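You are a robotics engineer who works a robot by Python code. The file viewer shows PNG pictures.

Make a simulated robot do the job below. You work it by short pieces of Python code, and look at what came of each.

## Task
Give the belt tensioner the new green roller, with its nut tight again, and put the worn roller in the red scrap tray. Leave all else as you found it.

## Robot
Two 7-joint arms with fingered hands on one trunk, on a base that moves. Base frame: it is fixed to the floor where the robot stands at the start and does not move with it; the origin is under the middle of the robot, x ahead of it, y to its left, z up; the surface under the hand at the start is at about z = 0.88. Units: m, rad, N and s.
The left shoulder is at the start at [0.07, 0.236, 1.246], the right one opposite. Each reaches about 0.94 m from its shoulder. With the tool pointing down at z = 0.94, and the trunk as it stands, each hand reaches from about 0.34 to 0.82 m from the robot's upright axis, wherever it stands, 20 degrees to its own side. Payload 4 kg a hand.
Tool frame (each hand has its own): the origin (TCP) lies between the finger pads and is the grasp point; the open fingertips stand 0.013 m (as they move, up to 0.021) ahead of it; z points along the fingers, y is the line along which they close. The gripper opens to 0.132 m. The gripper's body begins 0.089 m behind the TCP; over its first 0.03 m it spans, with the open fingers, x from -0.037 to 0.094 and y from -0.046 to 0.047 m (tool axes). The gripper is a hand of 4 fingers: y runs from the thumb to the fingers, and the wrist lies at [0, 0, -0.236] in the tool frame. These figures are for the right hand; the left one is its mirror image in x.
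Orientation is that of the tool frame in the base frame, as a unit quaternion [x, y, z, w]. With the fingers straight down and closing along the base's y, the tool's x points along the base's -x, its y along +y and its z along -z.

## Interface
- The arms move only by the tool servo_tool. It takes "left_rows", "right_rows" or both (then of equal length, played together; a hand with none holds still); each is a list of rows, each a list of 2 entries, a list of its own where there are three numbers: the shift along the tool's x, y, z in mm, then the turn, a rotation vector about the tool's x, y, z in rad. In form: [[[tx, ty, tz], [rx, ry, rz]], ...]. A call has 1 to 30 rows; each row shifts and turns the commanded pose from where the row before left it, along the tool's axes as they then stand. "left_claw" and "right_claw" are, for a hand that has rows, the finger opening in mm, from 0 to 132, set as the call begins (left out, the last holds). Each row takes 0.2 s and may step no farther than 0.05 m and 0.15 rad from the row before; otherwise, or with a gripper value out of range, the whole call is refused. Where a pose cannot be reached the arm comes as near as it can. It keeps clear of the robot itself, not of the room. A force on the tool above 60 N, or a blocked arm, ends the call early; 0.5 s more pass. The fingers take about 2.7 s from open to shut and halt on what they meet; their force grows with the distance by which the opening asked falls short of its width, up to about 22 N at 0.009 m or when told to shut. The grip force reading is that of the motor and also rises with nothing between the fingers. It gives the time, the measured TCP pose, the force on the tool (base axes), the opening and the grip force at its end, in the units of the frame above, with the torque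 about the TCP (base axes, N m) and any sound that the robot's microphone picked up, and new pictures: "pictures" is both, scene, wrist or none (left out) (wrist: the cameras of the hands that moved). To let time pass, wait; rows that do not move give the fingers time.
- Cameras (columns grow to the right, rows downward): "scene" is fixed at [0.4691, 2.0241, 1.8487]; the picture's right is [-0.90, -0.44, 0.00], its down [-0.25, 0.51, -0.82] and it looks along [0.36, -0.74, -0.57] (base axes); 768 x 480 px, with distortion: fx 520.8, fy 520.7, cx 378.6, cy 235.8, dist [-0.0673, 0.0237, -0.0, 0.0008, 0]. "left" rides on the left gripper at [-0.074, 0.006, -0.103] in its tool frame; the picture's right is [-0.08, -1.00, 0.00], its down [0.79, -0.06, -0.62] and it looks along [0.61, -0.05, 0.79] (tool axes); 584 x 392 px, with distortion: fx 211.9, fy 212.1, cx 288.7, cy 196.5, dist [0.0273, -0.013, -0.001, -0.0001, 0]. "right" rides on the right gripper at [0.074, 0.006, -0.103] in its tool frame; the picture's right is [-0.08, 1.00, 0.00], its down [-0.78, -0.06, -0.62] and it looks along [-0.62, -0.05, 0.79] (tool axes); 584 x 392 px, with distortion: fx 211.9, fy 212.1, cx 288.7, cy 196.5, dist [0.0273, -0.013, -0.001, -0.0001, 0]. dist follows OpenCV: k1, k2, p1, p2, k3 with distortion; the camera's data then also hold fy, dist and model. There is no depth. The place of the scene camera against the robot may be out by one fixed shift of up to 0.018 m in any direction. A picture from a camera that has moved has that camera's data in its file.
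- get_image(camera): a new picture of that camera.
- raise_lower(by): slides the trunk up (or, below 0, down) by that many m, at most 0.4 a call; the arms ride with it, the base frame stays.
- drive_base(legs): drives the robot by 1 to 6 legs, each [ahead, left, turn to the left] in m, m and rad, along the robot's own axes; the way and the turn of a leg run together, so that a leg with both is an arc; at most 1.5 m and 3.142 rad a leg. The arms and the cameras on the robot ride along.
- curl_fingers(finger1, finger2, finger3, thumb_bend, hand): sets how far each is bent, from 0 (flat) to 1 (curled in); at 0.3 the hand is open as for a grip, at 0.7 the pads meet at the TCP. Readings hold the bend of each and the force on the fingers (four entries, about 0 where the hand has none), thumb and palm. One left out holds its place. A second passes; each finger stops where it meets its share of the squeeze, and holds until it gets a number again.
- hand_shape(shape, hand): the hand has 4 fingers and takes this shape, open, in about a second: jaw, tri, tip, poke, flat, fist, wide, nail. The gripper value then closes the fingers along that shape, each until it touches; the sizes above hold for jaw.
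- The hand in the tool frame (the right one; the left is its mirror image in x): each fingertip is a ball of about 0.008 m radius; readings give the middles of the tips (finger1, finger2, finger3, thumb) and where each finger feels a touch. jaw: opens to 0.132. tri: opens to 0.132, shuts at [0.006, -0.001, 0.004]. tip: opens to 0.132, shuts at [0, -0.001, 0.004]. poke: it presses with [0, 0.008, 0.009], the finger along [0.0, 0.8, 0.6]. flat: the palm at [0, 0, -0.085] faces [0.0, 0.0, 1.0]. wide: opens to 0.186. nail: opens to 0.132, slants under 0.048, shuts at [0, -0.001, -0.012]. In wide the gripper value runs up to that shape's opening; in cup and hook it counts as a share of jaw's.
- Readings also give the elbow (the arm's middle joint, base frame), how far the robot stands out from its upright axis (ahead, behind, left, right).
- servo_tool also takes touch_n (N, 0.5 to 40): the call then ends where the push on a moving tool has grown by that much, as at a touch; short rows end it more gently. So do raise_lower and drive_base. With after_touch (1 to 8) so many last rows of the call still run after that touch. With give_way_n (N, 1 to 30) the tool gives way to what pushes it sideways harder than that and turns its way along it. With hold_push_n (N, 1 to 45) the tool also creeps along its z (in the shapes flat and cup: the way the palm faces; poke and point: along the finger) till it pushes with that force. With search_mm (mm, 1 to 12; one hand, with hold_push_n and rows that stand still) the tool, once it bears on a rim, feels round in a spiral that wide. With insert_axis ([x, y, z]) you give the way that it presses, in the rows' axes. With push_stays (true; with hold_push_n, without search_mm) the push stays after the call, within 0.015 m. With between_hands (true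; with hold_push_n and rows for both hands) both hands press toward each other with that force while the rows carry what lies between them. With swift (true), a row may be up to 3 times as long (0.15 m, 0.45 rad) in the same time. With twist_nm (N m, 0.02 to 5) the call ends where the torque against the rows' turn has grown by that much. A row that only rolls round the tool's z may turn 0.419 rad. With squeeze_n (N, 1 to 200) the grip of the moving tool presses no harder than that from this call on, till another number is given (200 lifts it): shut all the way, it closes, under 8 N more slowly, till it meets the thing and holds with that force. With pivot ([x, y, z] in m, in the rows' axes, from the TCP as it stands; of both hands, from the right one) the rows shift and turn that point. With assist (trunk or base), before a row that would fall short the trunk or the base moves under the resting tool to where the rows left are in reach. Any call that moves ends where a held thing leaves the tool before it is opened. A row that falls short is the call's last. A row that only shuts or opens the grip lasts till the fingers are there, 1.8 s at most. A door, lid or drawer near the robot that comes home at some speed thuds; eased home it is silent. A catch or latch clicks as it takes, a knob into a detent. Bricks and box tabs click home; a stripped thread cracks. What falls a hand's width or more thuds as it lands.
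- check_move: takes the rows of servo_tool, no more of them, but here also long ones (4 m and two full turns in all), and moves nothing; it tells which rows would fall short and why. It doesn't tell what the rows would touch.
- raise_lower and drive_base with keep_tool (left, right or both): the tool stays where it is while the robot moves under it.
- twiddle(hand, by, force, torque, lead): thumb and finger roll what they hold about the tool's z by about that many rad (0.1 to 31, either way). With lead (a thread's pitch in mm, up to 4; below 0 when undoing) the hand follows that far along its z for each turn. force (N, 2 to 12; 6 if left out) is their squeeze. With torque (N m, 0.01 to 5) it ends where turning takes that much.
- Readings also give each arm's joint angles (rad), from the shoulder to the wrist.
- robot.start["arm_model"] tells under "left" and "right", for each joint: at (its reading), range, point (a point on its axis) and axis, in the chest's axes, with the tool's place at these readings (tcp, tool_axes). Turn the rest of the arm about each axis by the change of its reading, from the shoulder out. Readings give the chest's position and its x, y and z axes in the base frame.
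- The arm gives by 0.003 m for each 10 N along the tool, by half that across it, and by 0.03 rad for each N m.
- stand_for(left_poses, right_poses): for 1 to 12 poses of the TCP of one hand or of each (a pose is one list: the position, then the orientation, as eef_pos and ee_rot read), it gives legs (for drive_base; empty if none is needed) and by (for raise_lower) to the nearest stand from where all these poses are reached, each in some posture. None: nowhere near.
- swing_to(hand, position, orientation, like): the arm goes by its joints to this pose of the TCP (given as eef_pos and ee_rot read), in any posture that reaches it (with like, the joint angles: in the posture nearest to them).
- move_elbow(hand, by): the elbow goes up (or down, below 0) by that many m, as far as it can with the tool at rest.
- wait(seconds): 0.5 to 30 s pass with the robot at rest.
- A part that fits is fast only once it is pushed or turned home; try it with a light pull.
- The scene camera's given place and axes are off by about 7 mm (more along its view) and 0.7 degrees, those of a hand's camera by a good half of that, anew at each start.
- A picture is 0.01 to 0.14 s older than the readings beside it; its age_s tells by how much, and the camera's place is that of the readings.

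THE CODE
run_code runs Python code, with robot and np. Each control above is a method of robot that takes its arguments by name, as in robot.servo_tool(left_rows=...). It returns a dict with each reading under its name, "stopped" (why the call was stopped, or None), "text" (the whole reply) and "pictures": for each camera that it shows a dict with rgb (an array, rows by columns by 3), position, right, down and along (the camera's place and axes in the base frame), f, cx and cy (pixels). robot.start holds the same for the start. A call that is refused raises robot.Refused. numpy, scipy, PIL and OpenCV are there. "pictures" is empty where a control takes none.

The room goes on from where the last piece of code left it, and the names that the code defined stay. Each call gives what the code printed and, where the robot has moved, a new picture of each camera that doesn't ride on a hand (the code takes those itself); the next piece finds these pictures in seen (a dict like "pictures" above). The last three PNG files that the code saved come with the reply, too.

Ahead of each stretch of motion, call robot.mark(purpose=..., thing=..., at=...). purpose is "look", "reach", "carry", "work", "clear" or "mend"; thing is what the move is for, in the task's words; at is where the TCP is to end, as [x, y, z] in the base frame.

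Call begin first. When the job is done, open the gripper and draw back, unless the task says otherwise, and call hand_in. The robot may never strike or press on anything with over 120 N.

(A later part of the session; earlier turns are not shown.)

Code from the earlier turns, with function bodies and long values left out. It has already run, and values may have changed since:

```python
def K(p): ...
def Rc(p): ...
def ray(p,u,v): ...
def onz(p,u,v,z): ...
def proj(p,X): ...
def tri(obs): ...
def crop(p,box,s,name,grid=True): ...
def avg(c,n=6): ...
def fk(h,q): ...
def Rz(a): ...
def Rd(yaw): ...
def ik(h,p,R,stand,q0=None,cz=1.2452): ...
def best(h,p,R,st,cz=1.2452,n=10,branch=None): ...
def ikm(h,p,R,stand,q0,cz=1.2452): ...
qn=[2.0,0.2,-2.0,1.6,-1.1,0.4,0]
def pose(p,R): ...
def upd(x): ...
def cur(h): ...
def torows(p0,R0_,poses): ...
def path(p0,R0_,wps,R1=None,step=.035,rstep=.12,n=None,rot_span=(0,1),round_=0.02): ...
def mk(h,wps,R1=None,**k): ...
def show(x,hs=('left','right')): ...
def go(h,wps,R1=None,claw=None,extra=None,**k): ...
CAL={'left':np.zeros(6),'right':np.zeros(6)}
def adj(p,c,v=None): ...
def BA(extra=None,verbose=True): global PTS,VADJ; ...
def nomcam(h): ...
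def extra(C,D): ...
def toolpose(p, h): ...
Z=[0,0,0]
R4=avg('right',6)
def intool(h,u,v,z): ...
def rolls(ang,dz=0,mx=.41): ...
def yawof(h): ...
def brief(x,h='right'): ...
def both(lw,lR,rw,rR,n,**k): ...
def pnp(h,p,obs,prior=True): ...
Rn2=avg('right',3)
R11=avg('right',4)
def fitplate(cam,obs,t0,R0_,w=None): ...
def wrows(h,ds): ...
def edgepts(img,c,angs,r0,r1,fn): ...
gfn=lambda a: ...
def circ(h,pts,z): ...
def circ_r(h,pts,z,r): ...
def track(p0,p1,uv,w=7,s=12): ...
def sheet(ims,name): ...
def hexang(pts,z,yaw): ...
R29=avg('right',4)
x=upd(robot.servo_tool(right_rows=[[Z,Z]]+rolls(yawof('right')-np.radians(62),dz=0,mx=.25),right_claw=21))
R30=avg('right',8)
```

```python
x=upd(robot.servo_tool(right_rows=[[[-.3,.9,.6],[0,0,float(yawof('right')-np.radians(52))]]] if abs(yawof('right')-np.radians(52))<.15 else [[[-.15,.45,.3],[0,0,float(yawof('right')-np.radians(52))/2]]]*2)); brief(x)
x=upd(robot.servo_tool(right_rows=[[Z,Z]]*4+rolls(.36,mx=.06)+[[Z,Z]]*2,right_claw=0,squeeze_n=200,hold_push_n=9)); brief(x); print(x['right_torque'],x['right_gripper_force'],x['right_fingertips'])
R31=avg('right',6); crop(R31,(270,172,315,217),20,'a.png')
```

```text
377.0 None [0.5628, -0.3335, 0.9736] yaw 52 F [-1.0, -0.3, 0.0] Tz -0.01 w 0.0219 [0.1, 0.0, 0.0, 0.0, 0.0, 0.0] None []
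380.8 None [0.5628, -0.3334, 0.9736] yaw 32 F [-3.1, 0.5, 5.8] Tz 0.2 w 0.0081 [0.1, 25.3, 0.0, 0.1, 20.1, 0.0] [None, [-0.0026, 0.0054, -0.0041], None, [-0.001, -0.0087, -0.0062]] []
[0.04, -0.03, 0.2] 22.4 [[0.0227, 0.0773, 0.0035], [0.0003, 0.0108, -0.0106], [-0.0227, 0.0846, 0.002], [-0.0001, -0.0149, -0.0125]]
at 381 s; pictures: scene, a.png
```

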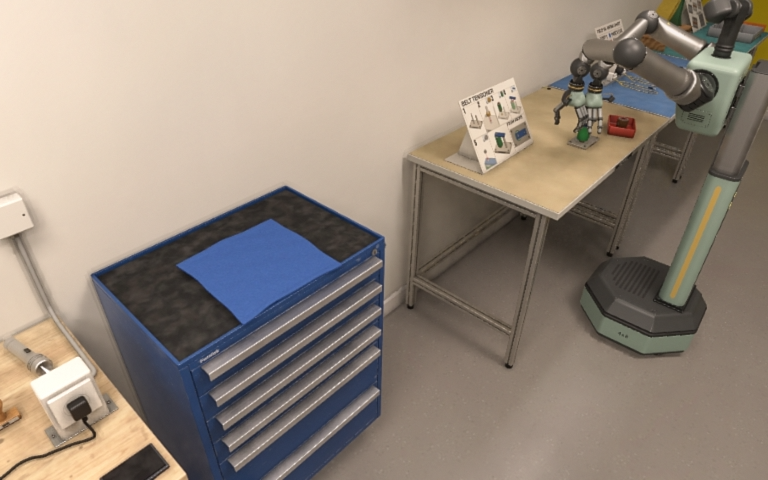

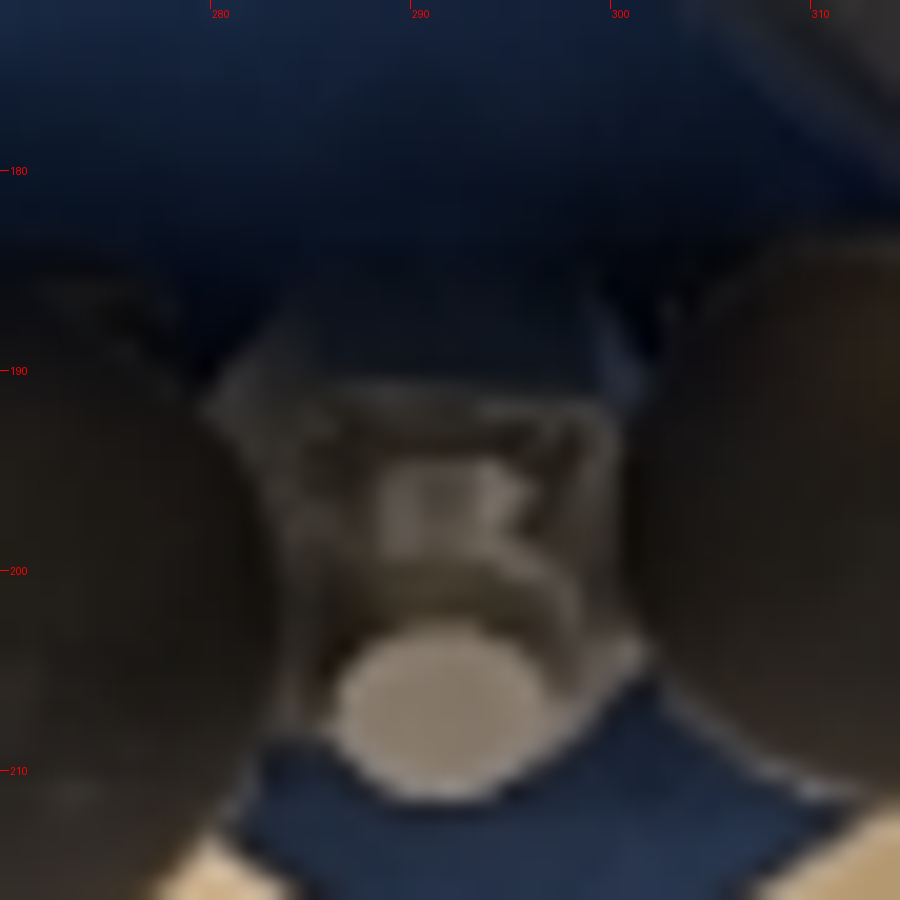

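```python
robot.mark(purpose="work",thing="nut",at=[.5646,-.3338,.989])
p0,R0c=cur('right')
rows=[[Z,Z]]+torows(p0,R0c,path(p0,R0c,[[.564,-.334,1.006]],Rd(np.radians(50)),n=4))
x=upd(robot.servo_tool(right_rows=rows,right_claw=24)); brief(x)
R32=avg('right',8); crop(R32,(272,145,312,185),22,'a.png')
x=upd(robot.hand_shape(shape='tip',hand='right'))
x=upd(robot.servo_tool(right_rows=[[Z,Z]],right_claw=21)); brief(x); print(x['right_fingertips'])
R33=avg('right',5); crop(R33,(240,140,340,220),10,'b.png')
```

```text
383.3 None [0.5641, -0.3346, 1.0019] yaw 50 F [-0.2, -0.6, 0.1] Tz -0.03 w 0.0223 [0.1, 0.1, 0.0, 0.1, 0.0, 0.0] None []
386.9 None [0.5643, -0.3346, 1.0021] yaw 50 F [-0.1, 0.0, 0.2] Tz 0.0 w 0.0221 [0.1, 0.0, 0.0, 0.0, 0.1, 0.0] None []
[[0.0228, 0.098, -0.0082], [-0.0004, 0.0116, 0.003], [-0.023, 0.0991, -0.0097], [0.0002, -0.0201, 0.0016]]
at 387 s; pictures: scene, a.png, b.png
```

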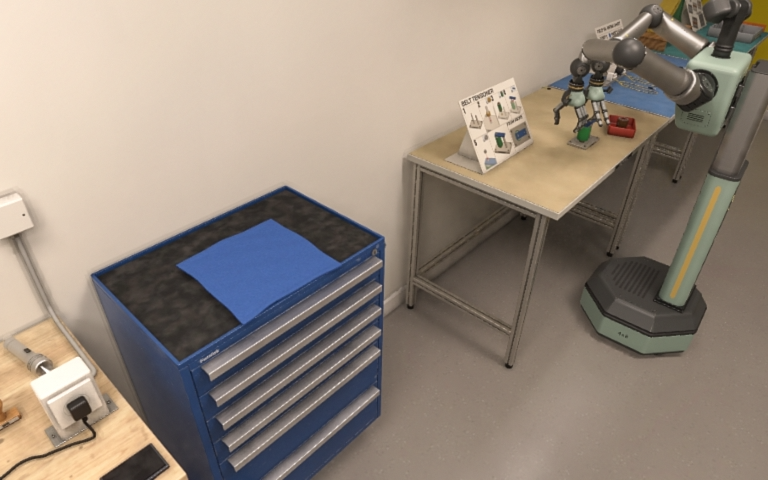

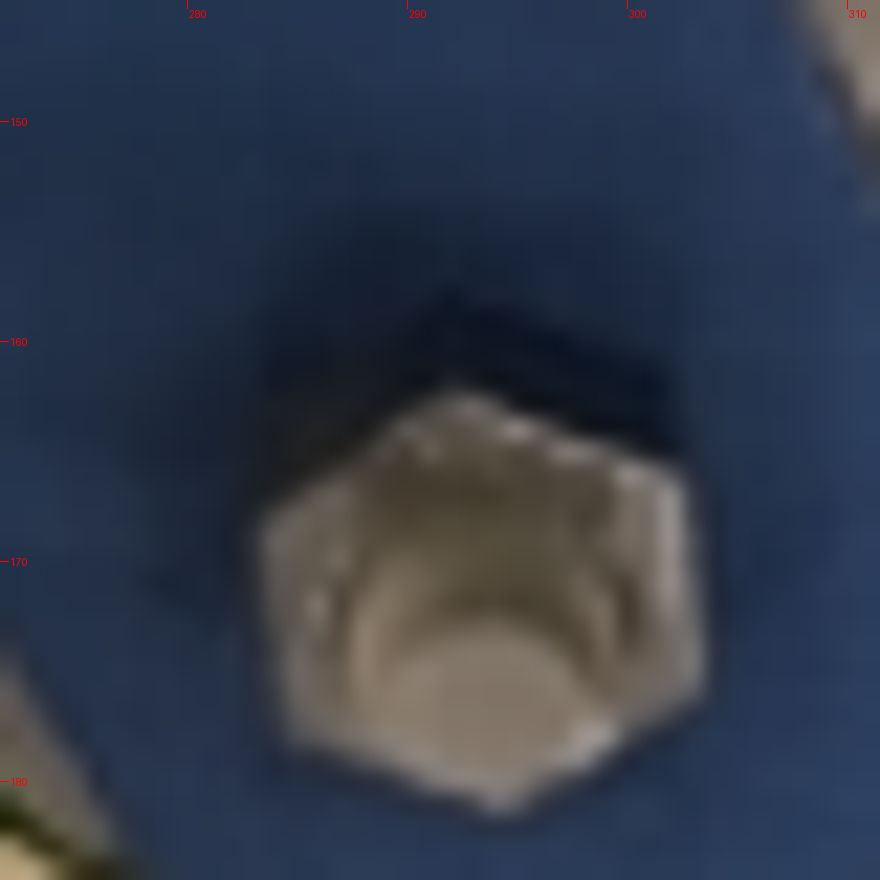

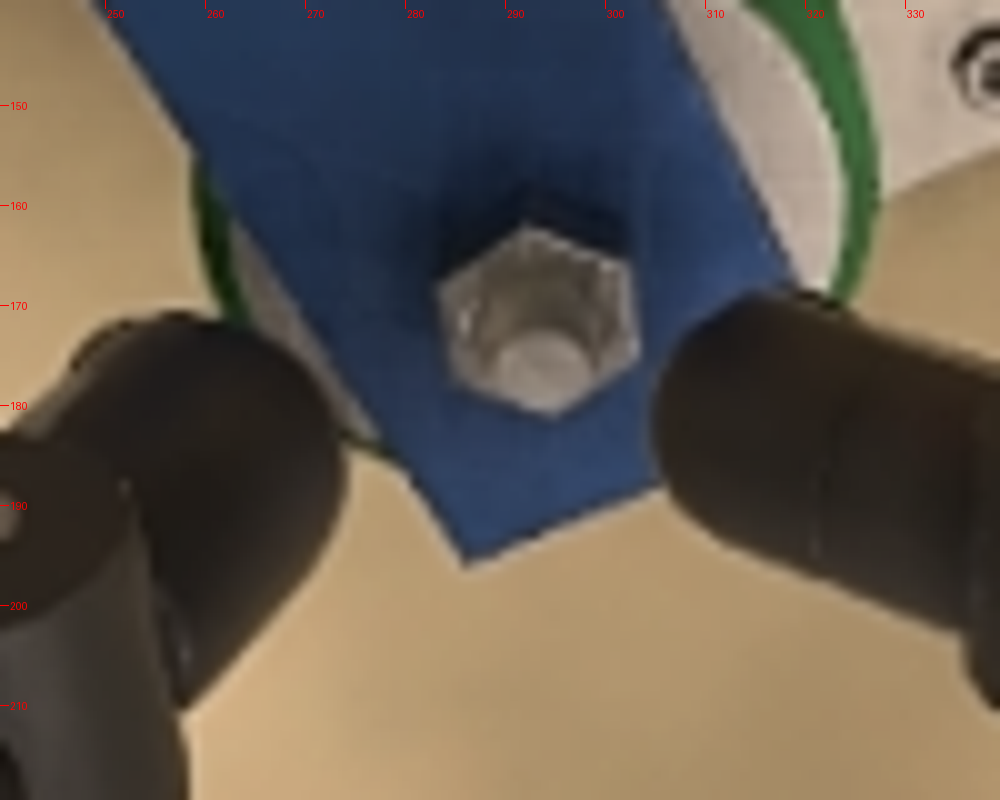

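```python
h=hexang([(283.2,168.3),(292.3,161.9),(302.6,166),(303.7,176),(294.4,181.6),(284.6,178.2)],.020,yawof('right')); print(h,np.degrees(yawof('right')))
dx=h[0][0]*1000; dy=h[0][1]*1000+1.8
x=upd(robot.servo_tool(right_rows=[[[dx,dy,2],Z],[[0,0,4],Z],[[0,0,3.5],Z],[[0,0,2],Z]]+[[[0,0,.8],Z]]*9,touch_n=2.5)); brief(x); print(x['right_fingertips'])
R34=avg('right',5); crop(R34,(250,150,340,220),11,'a.png')
```

```text
(array([-0.0015,  0.0009]), np.float64(0.007643188300341565), np.float64(52.10719325856758)) 49.79832707484241
389.3 stopped in row 9 (right hand): the force on the tool changed by as much as was asked; the commanded pose now lies on the row's line, as far along as the tool got [0.5622, -0.332, 0.9889] yaw 50 F [0.4, -0.4, 0.3] Tz 0.03 w 0.0221 [0.0, 0.1, 0.0, 0.1, 1.5, 0.1] [None, None, None, [0.0025, -0.0207, 0.0128]] []
[[0.0227, 0.0979, -0.0078], [-0.0002, 0.0174, 0.0053], [-0.023, 0.1023, -0.0117], [0.0, -0.0198, 0.003]]
at 389 s; pictures: scene, a.png
```

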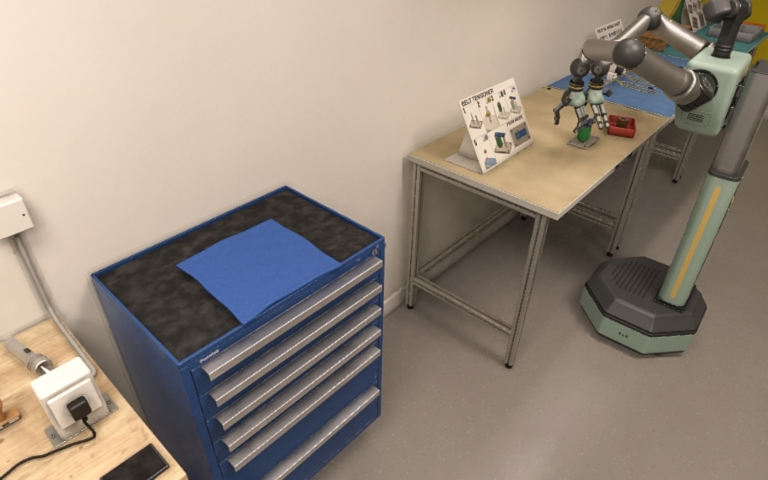

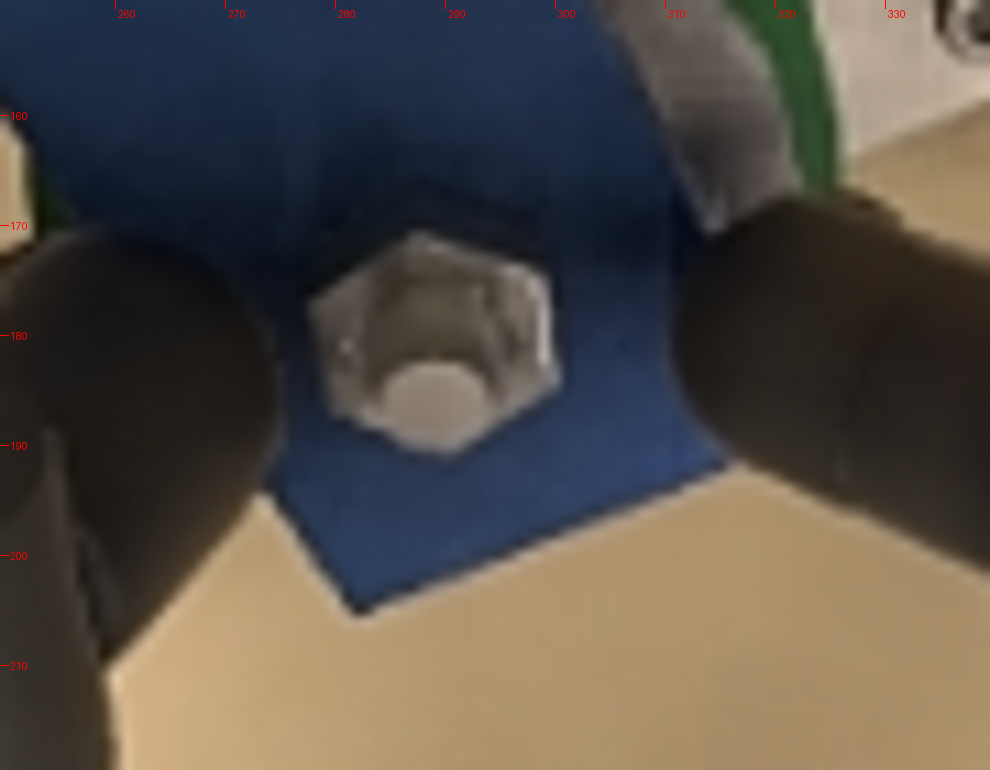

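```python
x=upd(robot.servo_tool(right_rows=[[[0,-1.2,0],Z]]+[[Z,Z]]*4+rolls(.3,mx=.06),right_claw=0,squeeze_n=200,hold_push_n=8)); brief(x); print(x['right_torque'],x['right_gripper_force'],x['right_fingertips'])
R35=avg('right',6); crop(R35,(268,160,313,205),20,'a.png')
```

```text
391.6 None [0.5646, -0.3313, 0.9899] yaw 36 F [1.5, 0.1, 7.1] Tz 1.99 w 0.0223 [0.1, 41.6, 0.0, 0.0, 44.4, 0.0] [None, [-0.004, 0.0214, 0.0148], None, [0.0042, -0.0248, 0.0153]] []
[-0.01, 0.0, 1.99] 22.2 [[0.0219, 0.0781, 0.0032], [-0.0003, 0.0216, 0.0067], [-0.0228, 0.0774, 0.0038], [-0.0005, -0.0225, 0.004]]
at 392 s; pictures: scene, a.png
```

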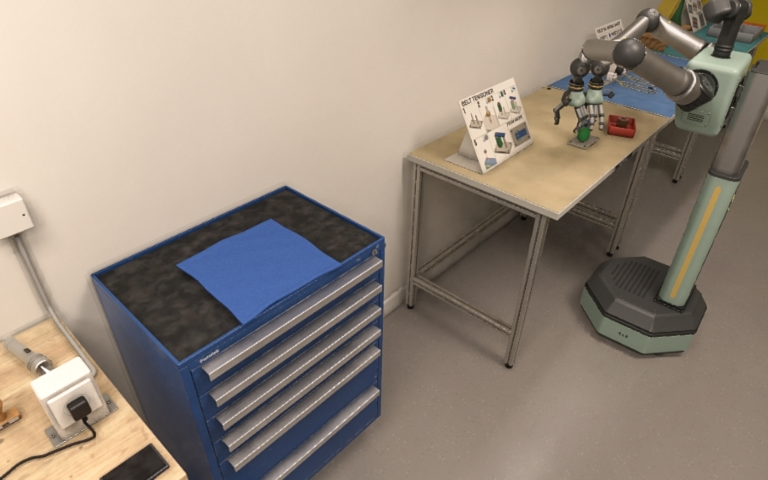

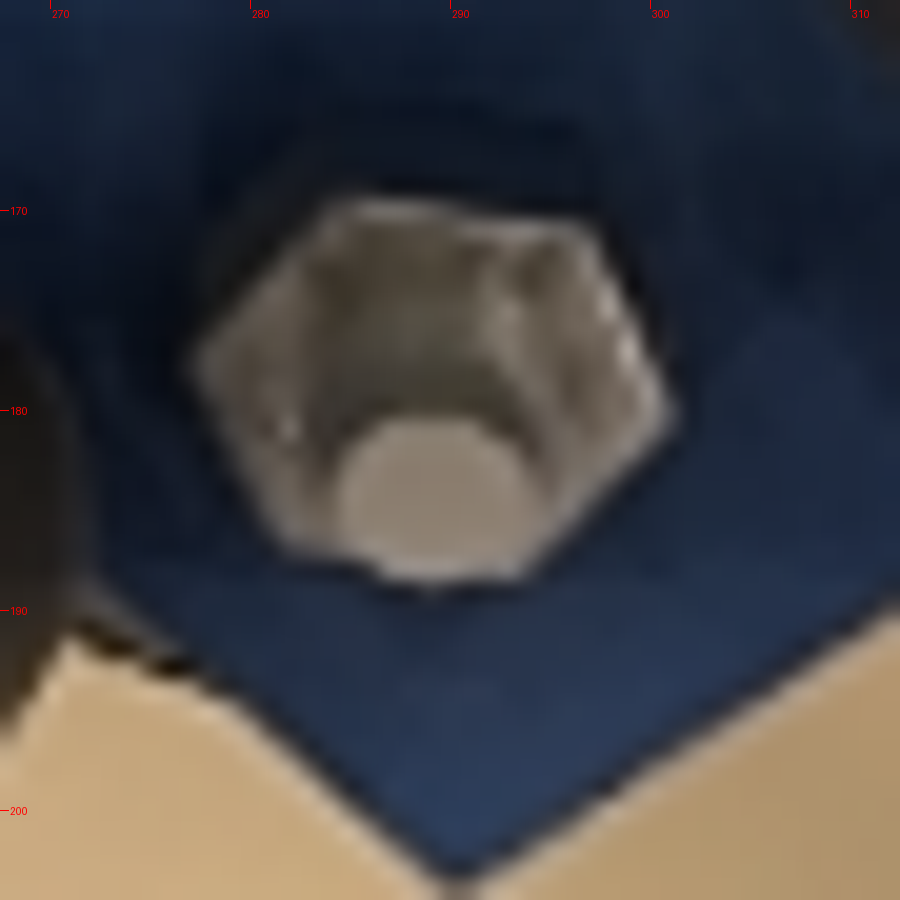

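```python
robot.mark(purpose="mend",thing="nut",at=[.564,-.334,1.004])
x=upd(robot.servo_tool(right_rows=[[Z,[0,0,-.1]],[[0,0,-2],[0,0,-.1]],[[0,0,-6],Z],[[0,0,-7],Z]],right_claw=36)); brief(x)
R36=avg('right',6); crop(R36,(200,20,400,220),5,'a.png')
L21=avg('left',5); crop(L21,(245,225,315,325),10,'b.png')
```

```text
392.9 None [0.5644, -0.3311, 1.0005] yaw 44 F [-0.1, 0.4, 0.2] Tz 0.0 w 0.038 [0.0, 0.1, 0.0, 0.0, 0.0, 0.0] None []
at 393 s; pictures: scene, a.png, b.png
```

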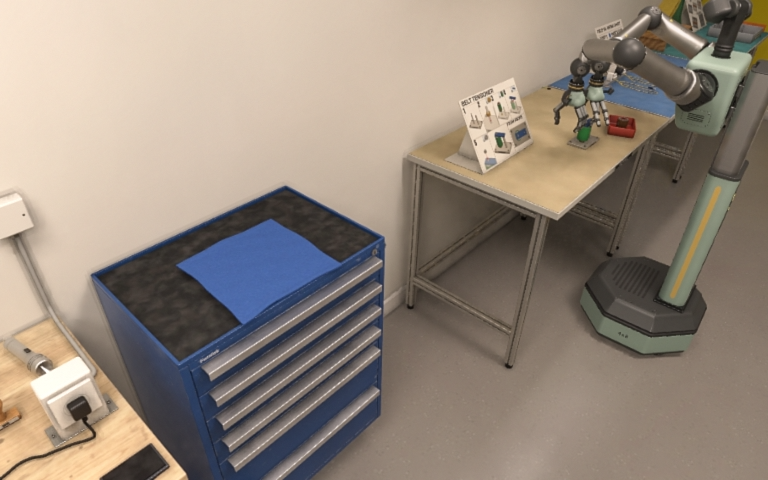

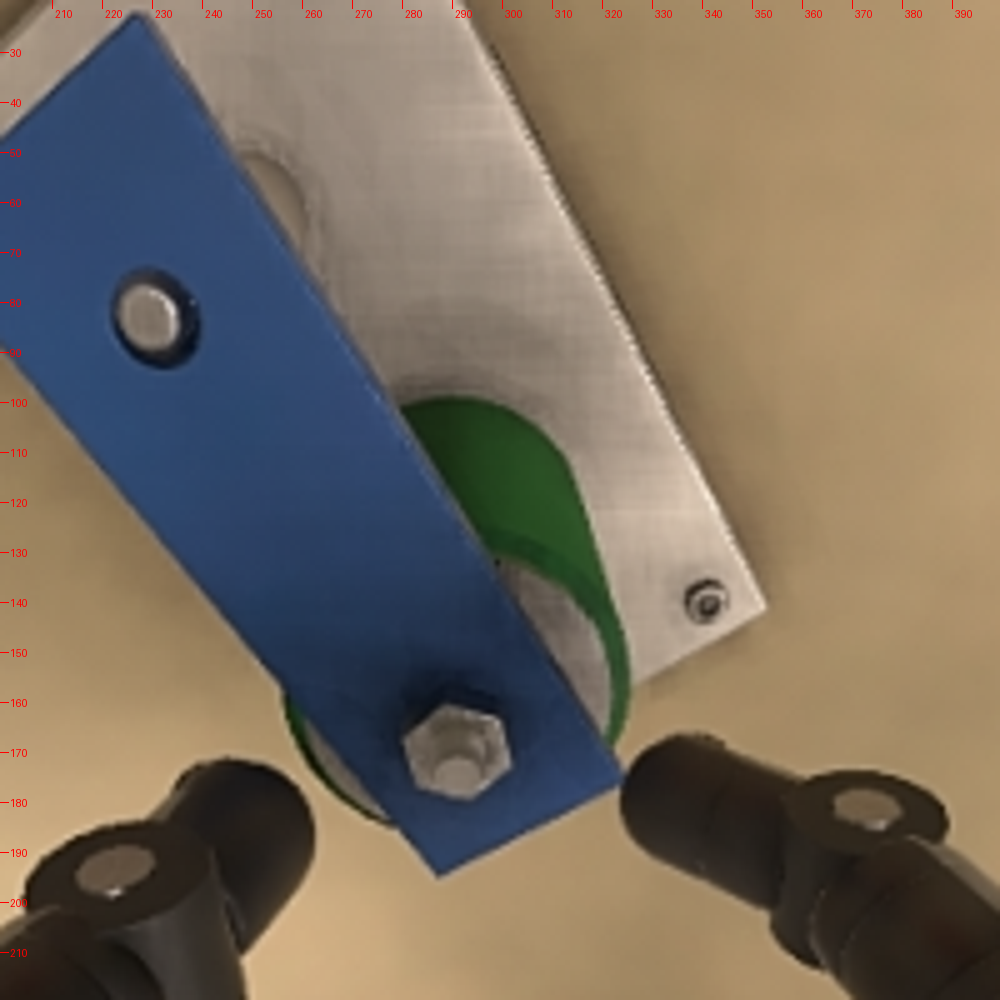

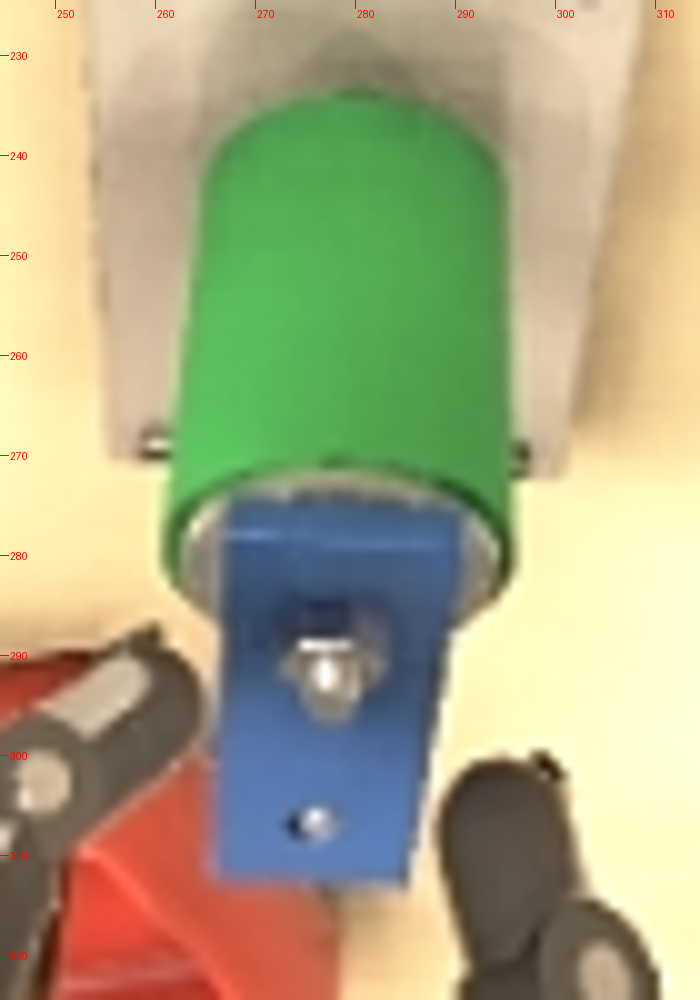

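```python
Q=pnp('right',R36,{'pin':(229.3,83.1),'sNL':(340.8,139.8),'cNL':(353,141),'stud':(291.1,174.4)})
p_,R_=toolpose(Q,'right'); print(p_)
robot.mark(purpose="work",thing="nut",at=[.5646,-.3338,.974])
x=upd(robot.hand_shape(shape='nail',hand='right'))
Rt=Rd(np.radians(52)); T=np.array([.5646,-.3338,0])+Rt[:,1]*.0008
poses=[(p_,R_),(np.array([T[0],T[1],.999]),R_),(np.array([T[0],T[1],.997]),Rd(np.radians(48)))]+[(np.array([T[0],T[1],z]),Rt) for z in (.993,.988,.983,.979,.977,.976,.9752,.9744,.9736,.9728,.972)]
x=upd(robot.servo_tool(right_rows=torows(p_,R_,poses),right_claw=23,touch_n=2.5)); brief(x)
R37=avg('right',6); crop(R37,(255,165,330,225),14,'a.png')
```

```text
pnp [-0.001   0.0006 -0.0005 -0.0002  0.001   0.0005] res 0.18104480407470191
[ 0.5645 -0.3329  1.0018]
399.5 stopped in row 14 (right hand): the force on the tool changed by as much as was asked; the commanded pose now lies on the row's line, as far along as the tool got [0.5627, -0.3336, 0.9732] yaw 52 F [0.2, -0.1, 1.0] Tz 0.01 w 0.0232 [0.0, 0.0, 0.1, 0.1, 1.1, 0.0] [None, None, None, [0.0005, -0.0203, -0.0034]] []
at 399 s; pictures: scene, a.png
```

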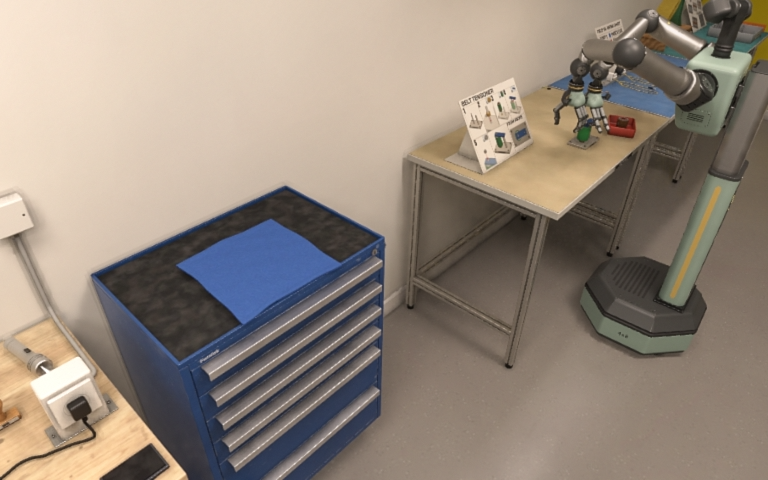

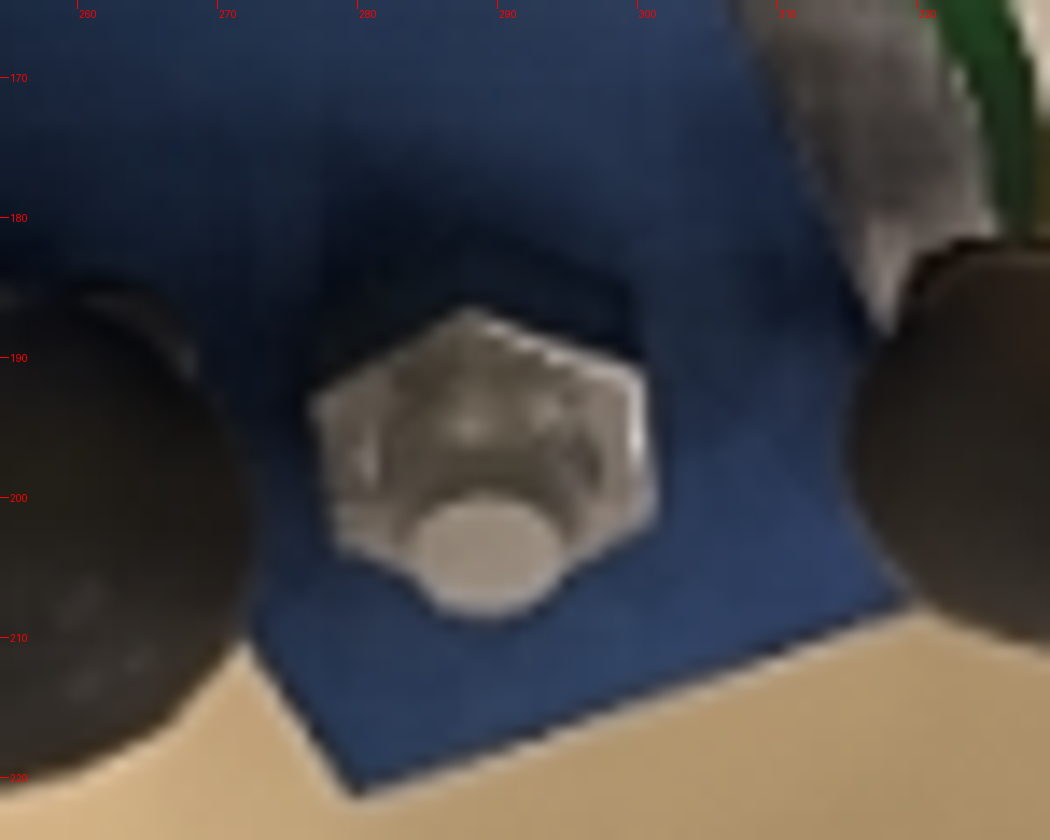

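```python
x=upd(robot.servo_tool(right_rows=[[[0,-1.2,-.5],Z],[Z,Z]],right_claw=17)); brief(x)
x=upd(robot.twiddle(hand='right',by=0.9,force=12,torque=1.0,lead=1.25)); show(x,('right',))
R38=avg('right',8); crop(R38,(268,172,313,217),20,'a.png')
```

```text
400.3 None [0.5627, -0.3334, 0.9726] yaw 52 F [-0.1, -0.2, 0.6] Tz 0.0 w 0.0153 [0.0, 0.0, 0.1, 0.0, 0.1, 0.0] None []
t 407.2 stopped: None
right [0.5631, -0.3332, 0.9753] yaw 0.3 z [ 0.002 -0.002 -1.   ] F [-0.5, -0.4, 0.3] T [-0.01, -0.02, -0.01] w 0.0153 gf 0.0 ff [0.1, 0.0, 0.1, 0.0, 0.1, 0.0] q [1.81, -0.058, -1.719, 1.538, -1.419, 0.241, 1.342]
  > left_mean force: [0.13, 0.21, -0.02]
  > right_mean force: [0.2, 0.22, 0.13]
  > fingers rolled: 0.908
  > strokes: 1
at 407 s; pictures: scene, a.png
```

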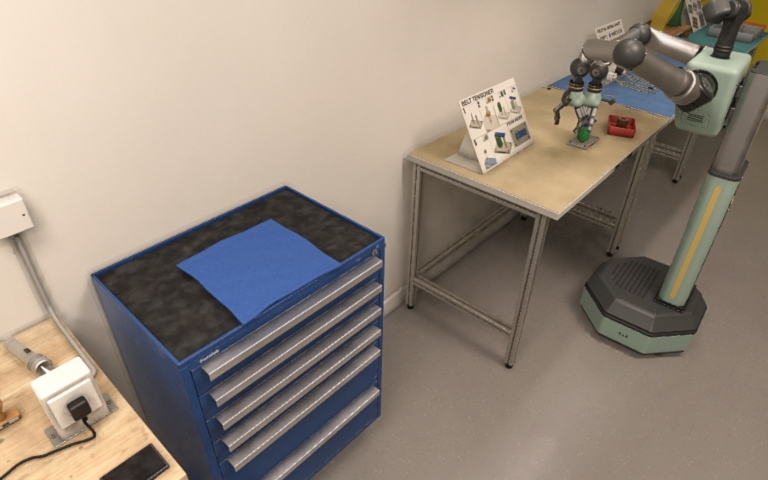

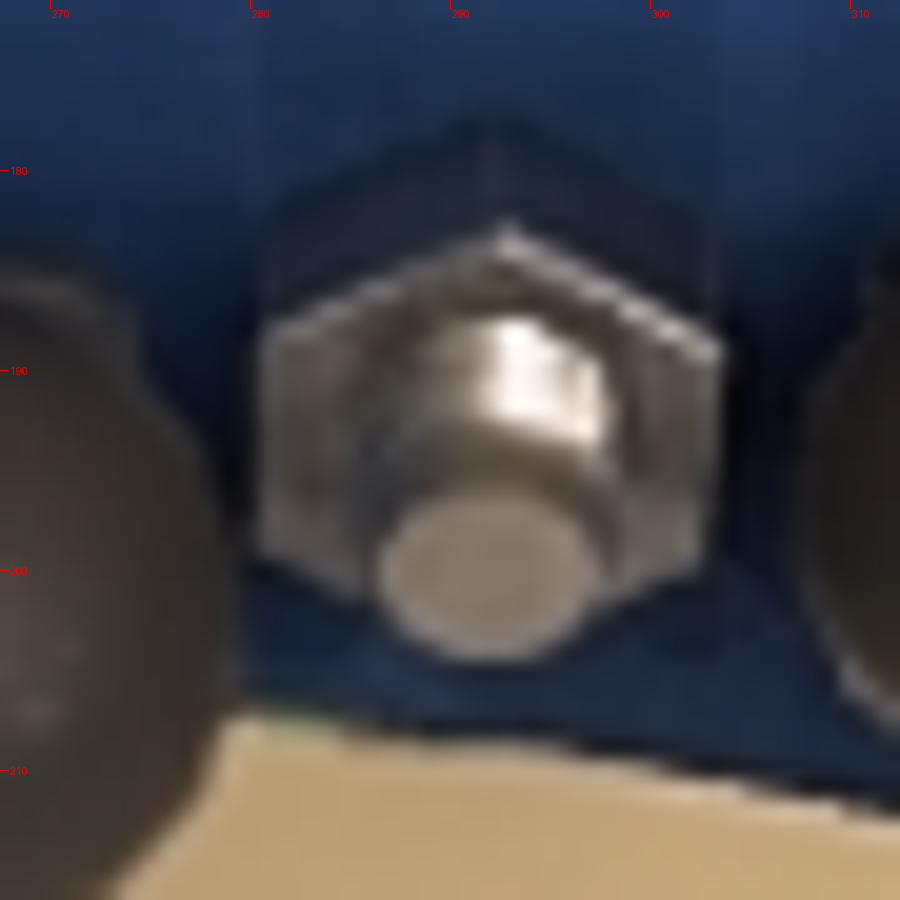

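```python
print('before',hexang([(276.4,193.3),(288.1,186.2),(300.7,191),(301.6,201.8),(278.3,203.9)],-.009,np.radians(52)))
print('after',hexang([(280.3,187.8),(292.9,182.7),(303.9,188.8),(302.6,200),(280.2,199.2)],-.006,yawof('right')))
```

```text
before (array([-0.0002, -0.002 ]), np.float64(0.007763138446749124), np.float64(53.43548170605362))
after (array([-0.0001, -0.0005]), np.float64(0.007758170699335088), np.float64(52.694140715803286))
at 407 s; pictures: none, as the robot has not moved
```

```python
robot.mark(purpose="work",thing="nut",at=[.5646,-.3338,.989])
x=upd(robot.servo_tool(right_rows=[[[0,0,-5],Z],[[0,0,-12],[0,0,.05]],[[0,0,-11],[0,0,.05]]],right_claw=22)); brief(x)
x=upd(robot.hand_shape(shape='tip',hand='right'))
x=upd(robot.servo_tool(right_rows=[[Z,Z],[Z,Z],[[0,0,2],Z],[[0,0,3],Z]],right_claw=17)); brief(x); print(x['right_fingertips'])
R39=avg('right',6); crop(R39,(255,150,330,210),14,'a.png')
```

```text
408.3 None [0.5642, -0.3328, 1.0041] yaw -6 F [-0.4, 0.0, 0.2] Tz 0.03 w 0.0207 [0.1, 0.1, 0.1, 0.0, 0.1, 0.0] None []
412.8 None [0.5642, -0.3326, 0.999] yaw -6 F [-0.8, 0.4, -1.1] Tz -0.02 w 0.017 [0.1, 0.0, 0.1, 0.0, 0.1, 0.0] None []
[[0.0223, 0.1021, -0.0115], [0.0001, 0.0166, 0.0045], [-0.0226, 0.1002, -0.0097], [-0.0003, -0.0182, 0.0037]]
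at 413 s; pictures: scene, a.png
```

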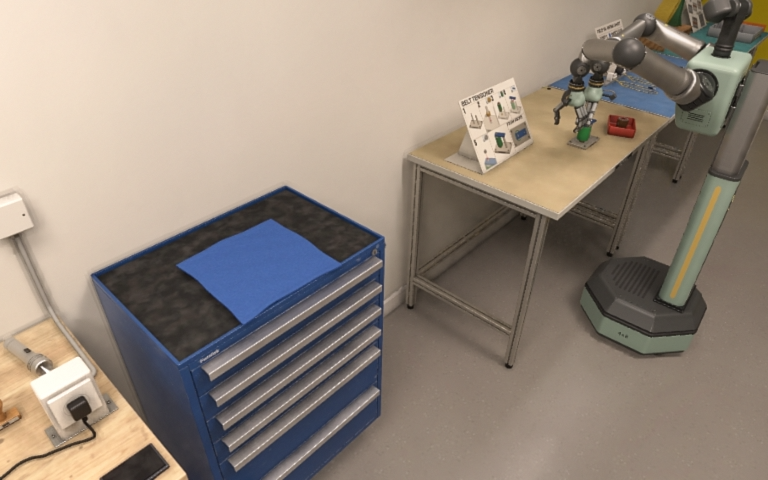

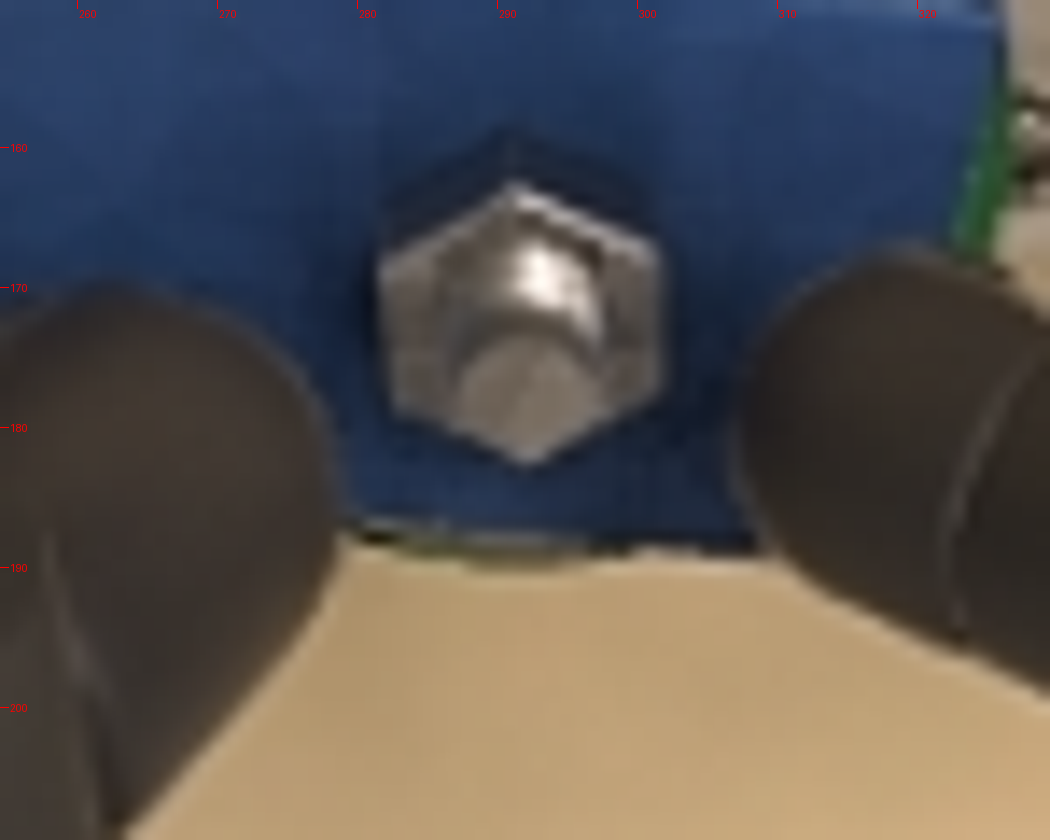

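```python
x=upd(robot.servo_tool(right_rows=[[[0,-.5,3],Z],[[0,0,3],Z],[[0,0,2],Z]]+[[[0,0,.7],Z]]*8,touch_n=2.5)); brief(x)
x=upd(robot.servo_tool(right_rows=[[Z,Z],[[0,0,.6],Z],[[0,0,.6],Z]],right_claw=0,squeeze_n=200)); brief(x); print(x['right_fingertips'])
R40=avg('right',5); crop(R40,(268,160,313,205),16,'b.png')
t=x.get('right_touch')
if t and t[1] and t[3] and t[1][1]<.010 and t[3][1]>-.011:
    x=upd(robot.servo_tool(right_rows=rolls(.4,mx=.06),twist_nm=.55)); brief(x)
    R41=avg('right',6); crop(R41,(268,160,313,205),20,'a.png')
```

```text
414.3 stopped in row 5 (right hand): the force on the tool changed by as much as was asked; the commanded pose now lies on the row's line, as far along as the tool got [0.5641, -0.3343, 0.9908] yaw -6 F [-0.4, -0.1, 0.4] Tz 0.0 w 0.0169 [0.1, 0.0, 0.0, 0.0, 0.7, 0.0] [None, None, None, [-0.0008, -0.0198, 0.015]] []
416.0 None [0.5651, -0.3327, 0.9917] yaw -5 F [-1.2, -0.6, 5.2] Tz -0.01 w 0.0063 [0.1, 5.8, 0.0, 0.0, 4.9, 0.0] [None, [-0.0002, 0.0044, 0.0092], None, [0.0005, -0.006, 0.0072]] []
[[0.0229, 0.0967, -0.0066], [0.0002, 0.0088, 0.0044], [-0.0224, 0.0962, -0.006], [0.0003, -0.0121, 0.0031]]
417.9 None [0.565, -0.332, 0.9926] yaw -28 F [-0.4, 0.4, 6.6] Tz 0.05 w 0.0059 [0.0, 12.2, 0.0, 0.0, 9.1, 0.0] [None, [-0.0019, 0.006, 0.0114], None, [0.0001, -0.0045, 0.0051]] []
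at 418 s; pictures: scene, b.png, a.png
```

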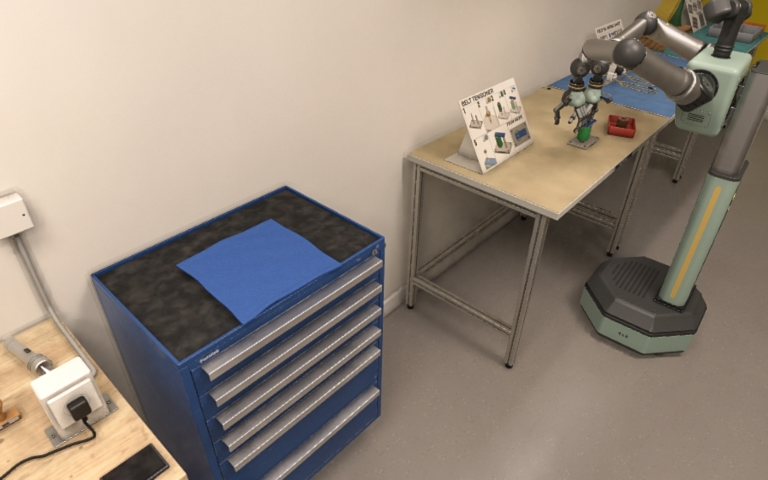

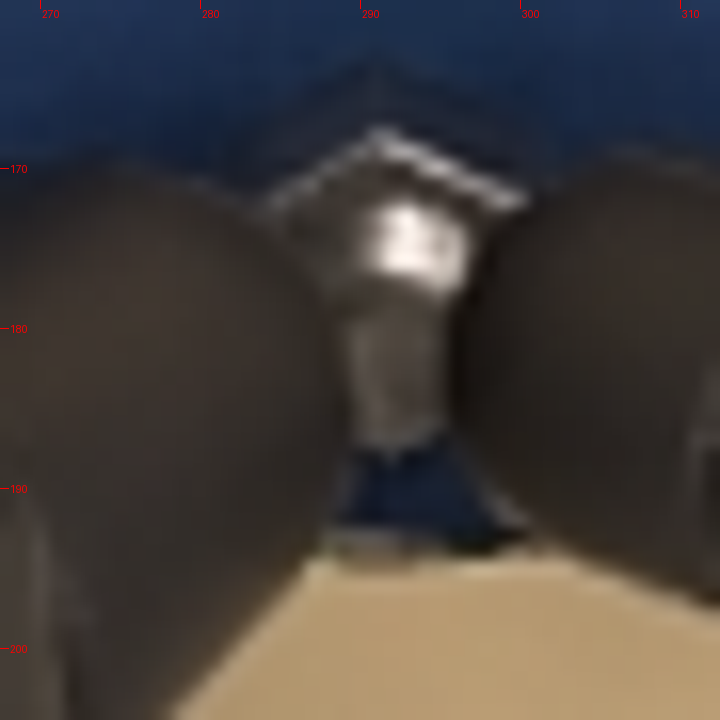

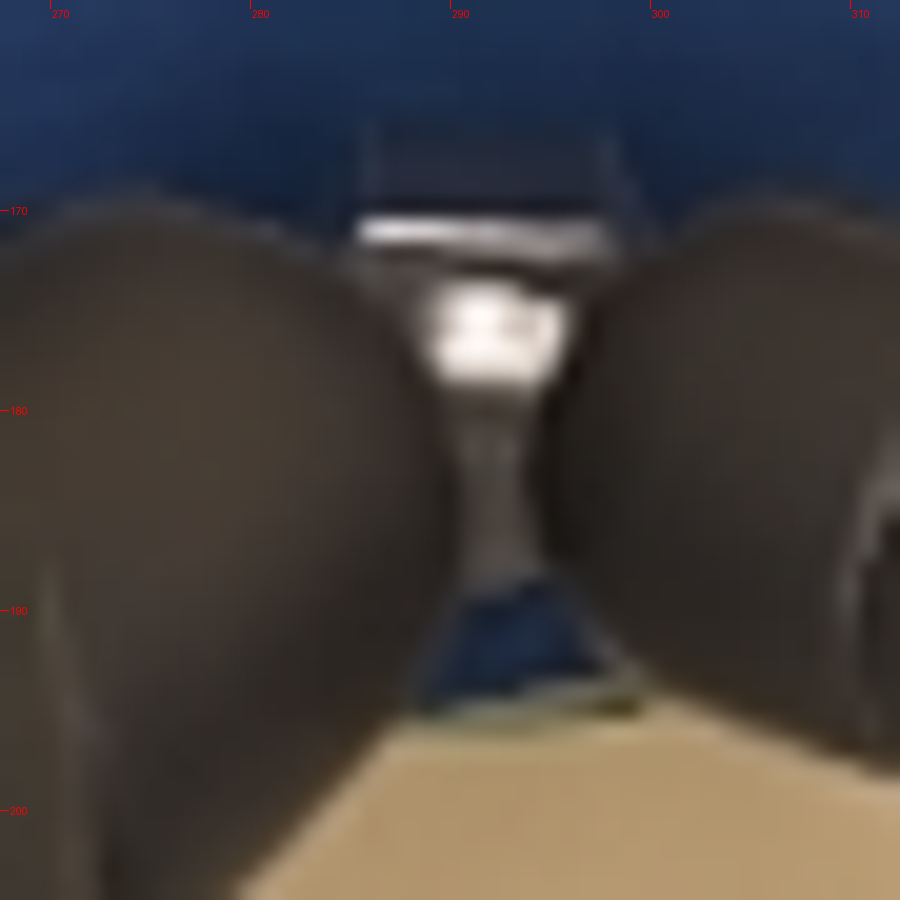

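```python
Q11=adj(R11,CAL['right']);Qn2=adj(Rn2,CAL['right'])
crop(R11,(0,200,130,300),10,'a.png'); crop(Rn2,(0,180,100,270),11,'b.png')
print('column foot',onz(VADJ['L0'],695/2.5,438/2.5,.2),onz(VADJ['L0'],695/2.5,438/2.5,.25))
for s2 in [(.19,-.33,.2),(.21,-.32,.1),(.23,-.30,0.),(.2,-.30,.15)]:
    print(s2)
    for nm,p,yaw in [('sp-90',(.955,-.44,.9),-90),('sp+90',(.955,-.44,.9),90),('sphi',(.955,-.44,.98),-90),('n1',(.64,-.345,.975),-8),('n2',(.61,-.39,.975),-55)]:
        q0=list(qn); q0[6]=1.4-np.radians(yaw)+s2[2]
        q,e,mg=ikm('right',p,Rd(np.radians(yaw)),s2,q0); print('  ',nm,q,round(e,1),round(mg,2))
for s2 in [(.17,-.36,-.45),(.18,-.38,-.42)]:
    print(s2)
    for nm,p,yaw in [('sp+90',(.955,-.44,.9),90),('sphi',(.955,-.44,.98),90),('n1',(.64,-.345,.975),172),('n2',(.61,-.39,.975),125),('n3',(.61,-.274,.975),232)]:
        q0=list(qn); q0[6]=-1.4+np.radians(yaw)-s2[2]
        q,e,mg=ikm('left',p,Rd(np.radians(yaw)),s2,q0); print('  ',nm,q,round(e,1),round(mg,2))
```

```text
column foot [-0.1013  0.0011  0.2   ] [-0.0695  0.0004  0.25  ]
(0.19, -0.33, 0.2)
   sp-90 [ 1.6321  0.0662 -2.5609  0.4329 -1.0827  0.8995  2.3423] 0.1 0.0
   sp+90 [ 1.6325  0.0665 -2.5612  0.4338 -1.0819  0.8995 -0.7984] 0.1 0.0
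   sphi [ 1.7825  0.066  -2.6109  0.5013 -1.1661  0.9893  2.3046] 0.1 -0.05
   n1 [ 2.1464  0.4209 -2.1349  2.1102 -1.0443  0.2997  1.9588] 0.0 0.4
   n2 [ 2.14    0.5736 -2.096   2.279  -1.1185  0.2388  2.7936] 0.0 0.21
(0.21, -0.32, 0.1)
   sp-90 [ 1.6365 -0.0368 -2.5873  0.4415 -1.0454  0.9242  2.3776] 0.1 -0.02
   sp+90 [ 1.6369 -0.0365 -2.5876  0.4426 -1.0445  0.9241 -0.763 ] 0.1 -0.02
   sphi [ 1.788  -0.0346 -2.6197  0.5132 -1.1254  1.0122  2.3411] 0.1 -0.05
   n1 [ 2.1468  0.3233 -2.1054  2.1055 -1.0129  0.31    1.9612] 0.0 0.41
   n2 [ 2.1231  0.4807 -2.0533  2.2728 -1.1005  0.2439  2.7908] 0.0 0.21
(0.23, -0.3, 0.0)
   sp-90 [ 1.6415 -0.1185 -2.5994  0.4514 -1.0204  0.936   2.3834] 0.1 -0.03
   sp+90 [ 1.642  -0.1182 -2.5997  0.4525 -1.0194  0.936  -0.7572] 0.1 -0.03
   sphi [ 1.7948 -0.1143 -2.618   0.525  -1.0974  1.0234  2.3485] 0.1 -0.05
   n1 [ 2.1512  0.2624 -2.0805  2.1192 -0.9929  0.3113  1.9423] 0.0 0.39
   n2 [ 2.1244  0.421  -2.0334  2.2828 -1.0799  0.2457  2.7645] 0.0 0.23
(0.2, -0.3, 0.15)
   sp-90 [ 1.6339  0.0633 -2.5172  0.4411 -1.1166  0.8617  2.2766] 0.0 0.05
   sp+90 [ 1.6342  0.0635 -2.5175  0.4418 -1.1159  0.8618 -0.8643] 0.0 0.05
   sphi [ 1.7841  0.0633 -2.5697  0.5085 -1.1985  0.9545  2.243 ] 0.1 -0.0
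   n1 [ 2.1532  0.4442 -2.1336  2.1511 -1.0476  0.2874  1.923 ] 0.0 0.36
   n2 [ 2.16    0.5962 -2.1151  2.3134 -1.1096  0.2331  2.748 ] 0.0 0.2
(0.17, -0.36, -0.45)
   sp+90 [ 1.6244  0.0398 -2.7553  0.4078 -0.8766  1.054  -0.3746] 0.2 -0.19
   sphi [ 1.7781  0.0393 -2.7855  0.4855 -0.9629  1.1301 -0.4266] 0.3 -0.22
   n1 [ 2.2055  0.756  -2.2141  2.2589 -1.1542  0.2379  1.7151] 0.0 0.25
   n2 [ 2.1818  0.6023 -2.1628  2.2627 -1.0951  0.2499  1.0604] 0.0 0.25
   n3 [ 2.2986  0.9899 -2.2686  2.4561 -1.2451  0.1932  2.7189] 0.0 0.06
(0.18, -0.38, -0.42)
   sp+90 [ 1.6326  0.0495 -2.6262  0.4278 -1.0254  0.9515 -0.5235] 0.1 -0.06
   sphi [ 1.7838  0.0487 -2.6706  0.4989 -1.1075  1.0383 -0.5642] 0.1 -0.11
   n1 [ 2.2143  0.7732 -2.2135  2.298  -1.158   0.2295  1.7056] 0.0 0.22
   n2 [ 2.1886  0.6167 -2.1579  2.3073 -1.097   0.2393  1.0589] 0.0 0.21
   n3 [ 2.3144  1.0138 -2.2767  2.4872 -1.2542  0.1895  2.6955] 0.0 0.03
at 418 s; pictures: a.png, b.png
```

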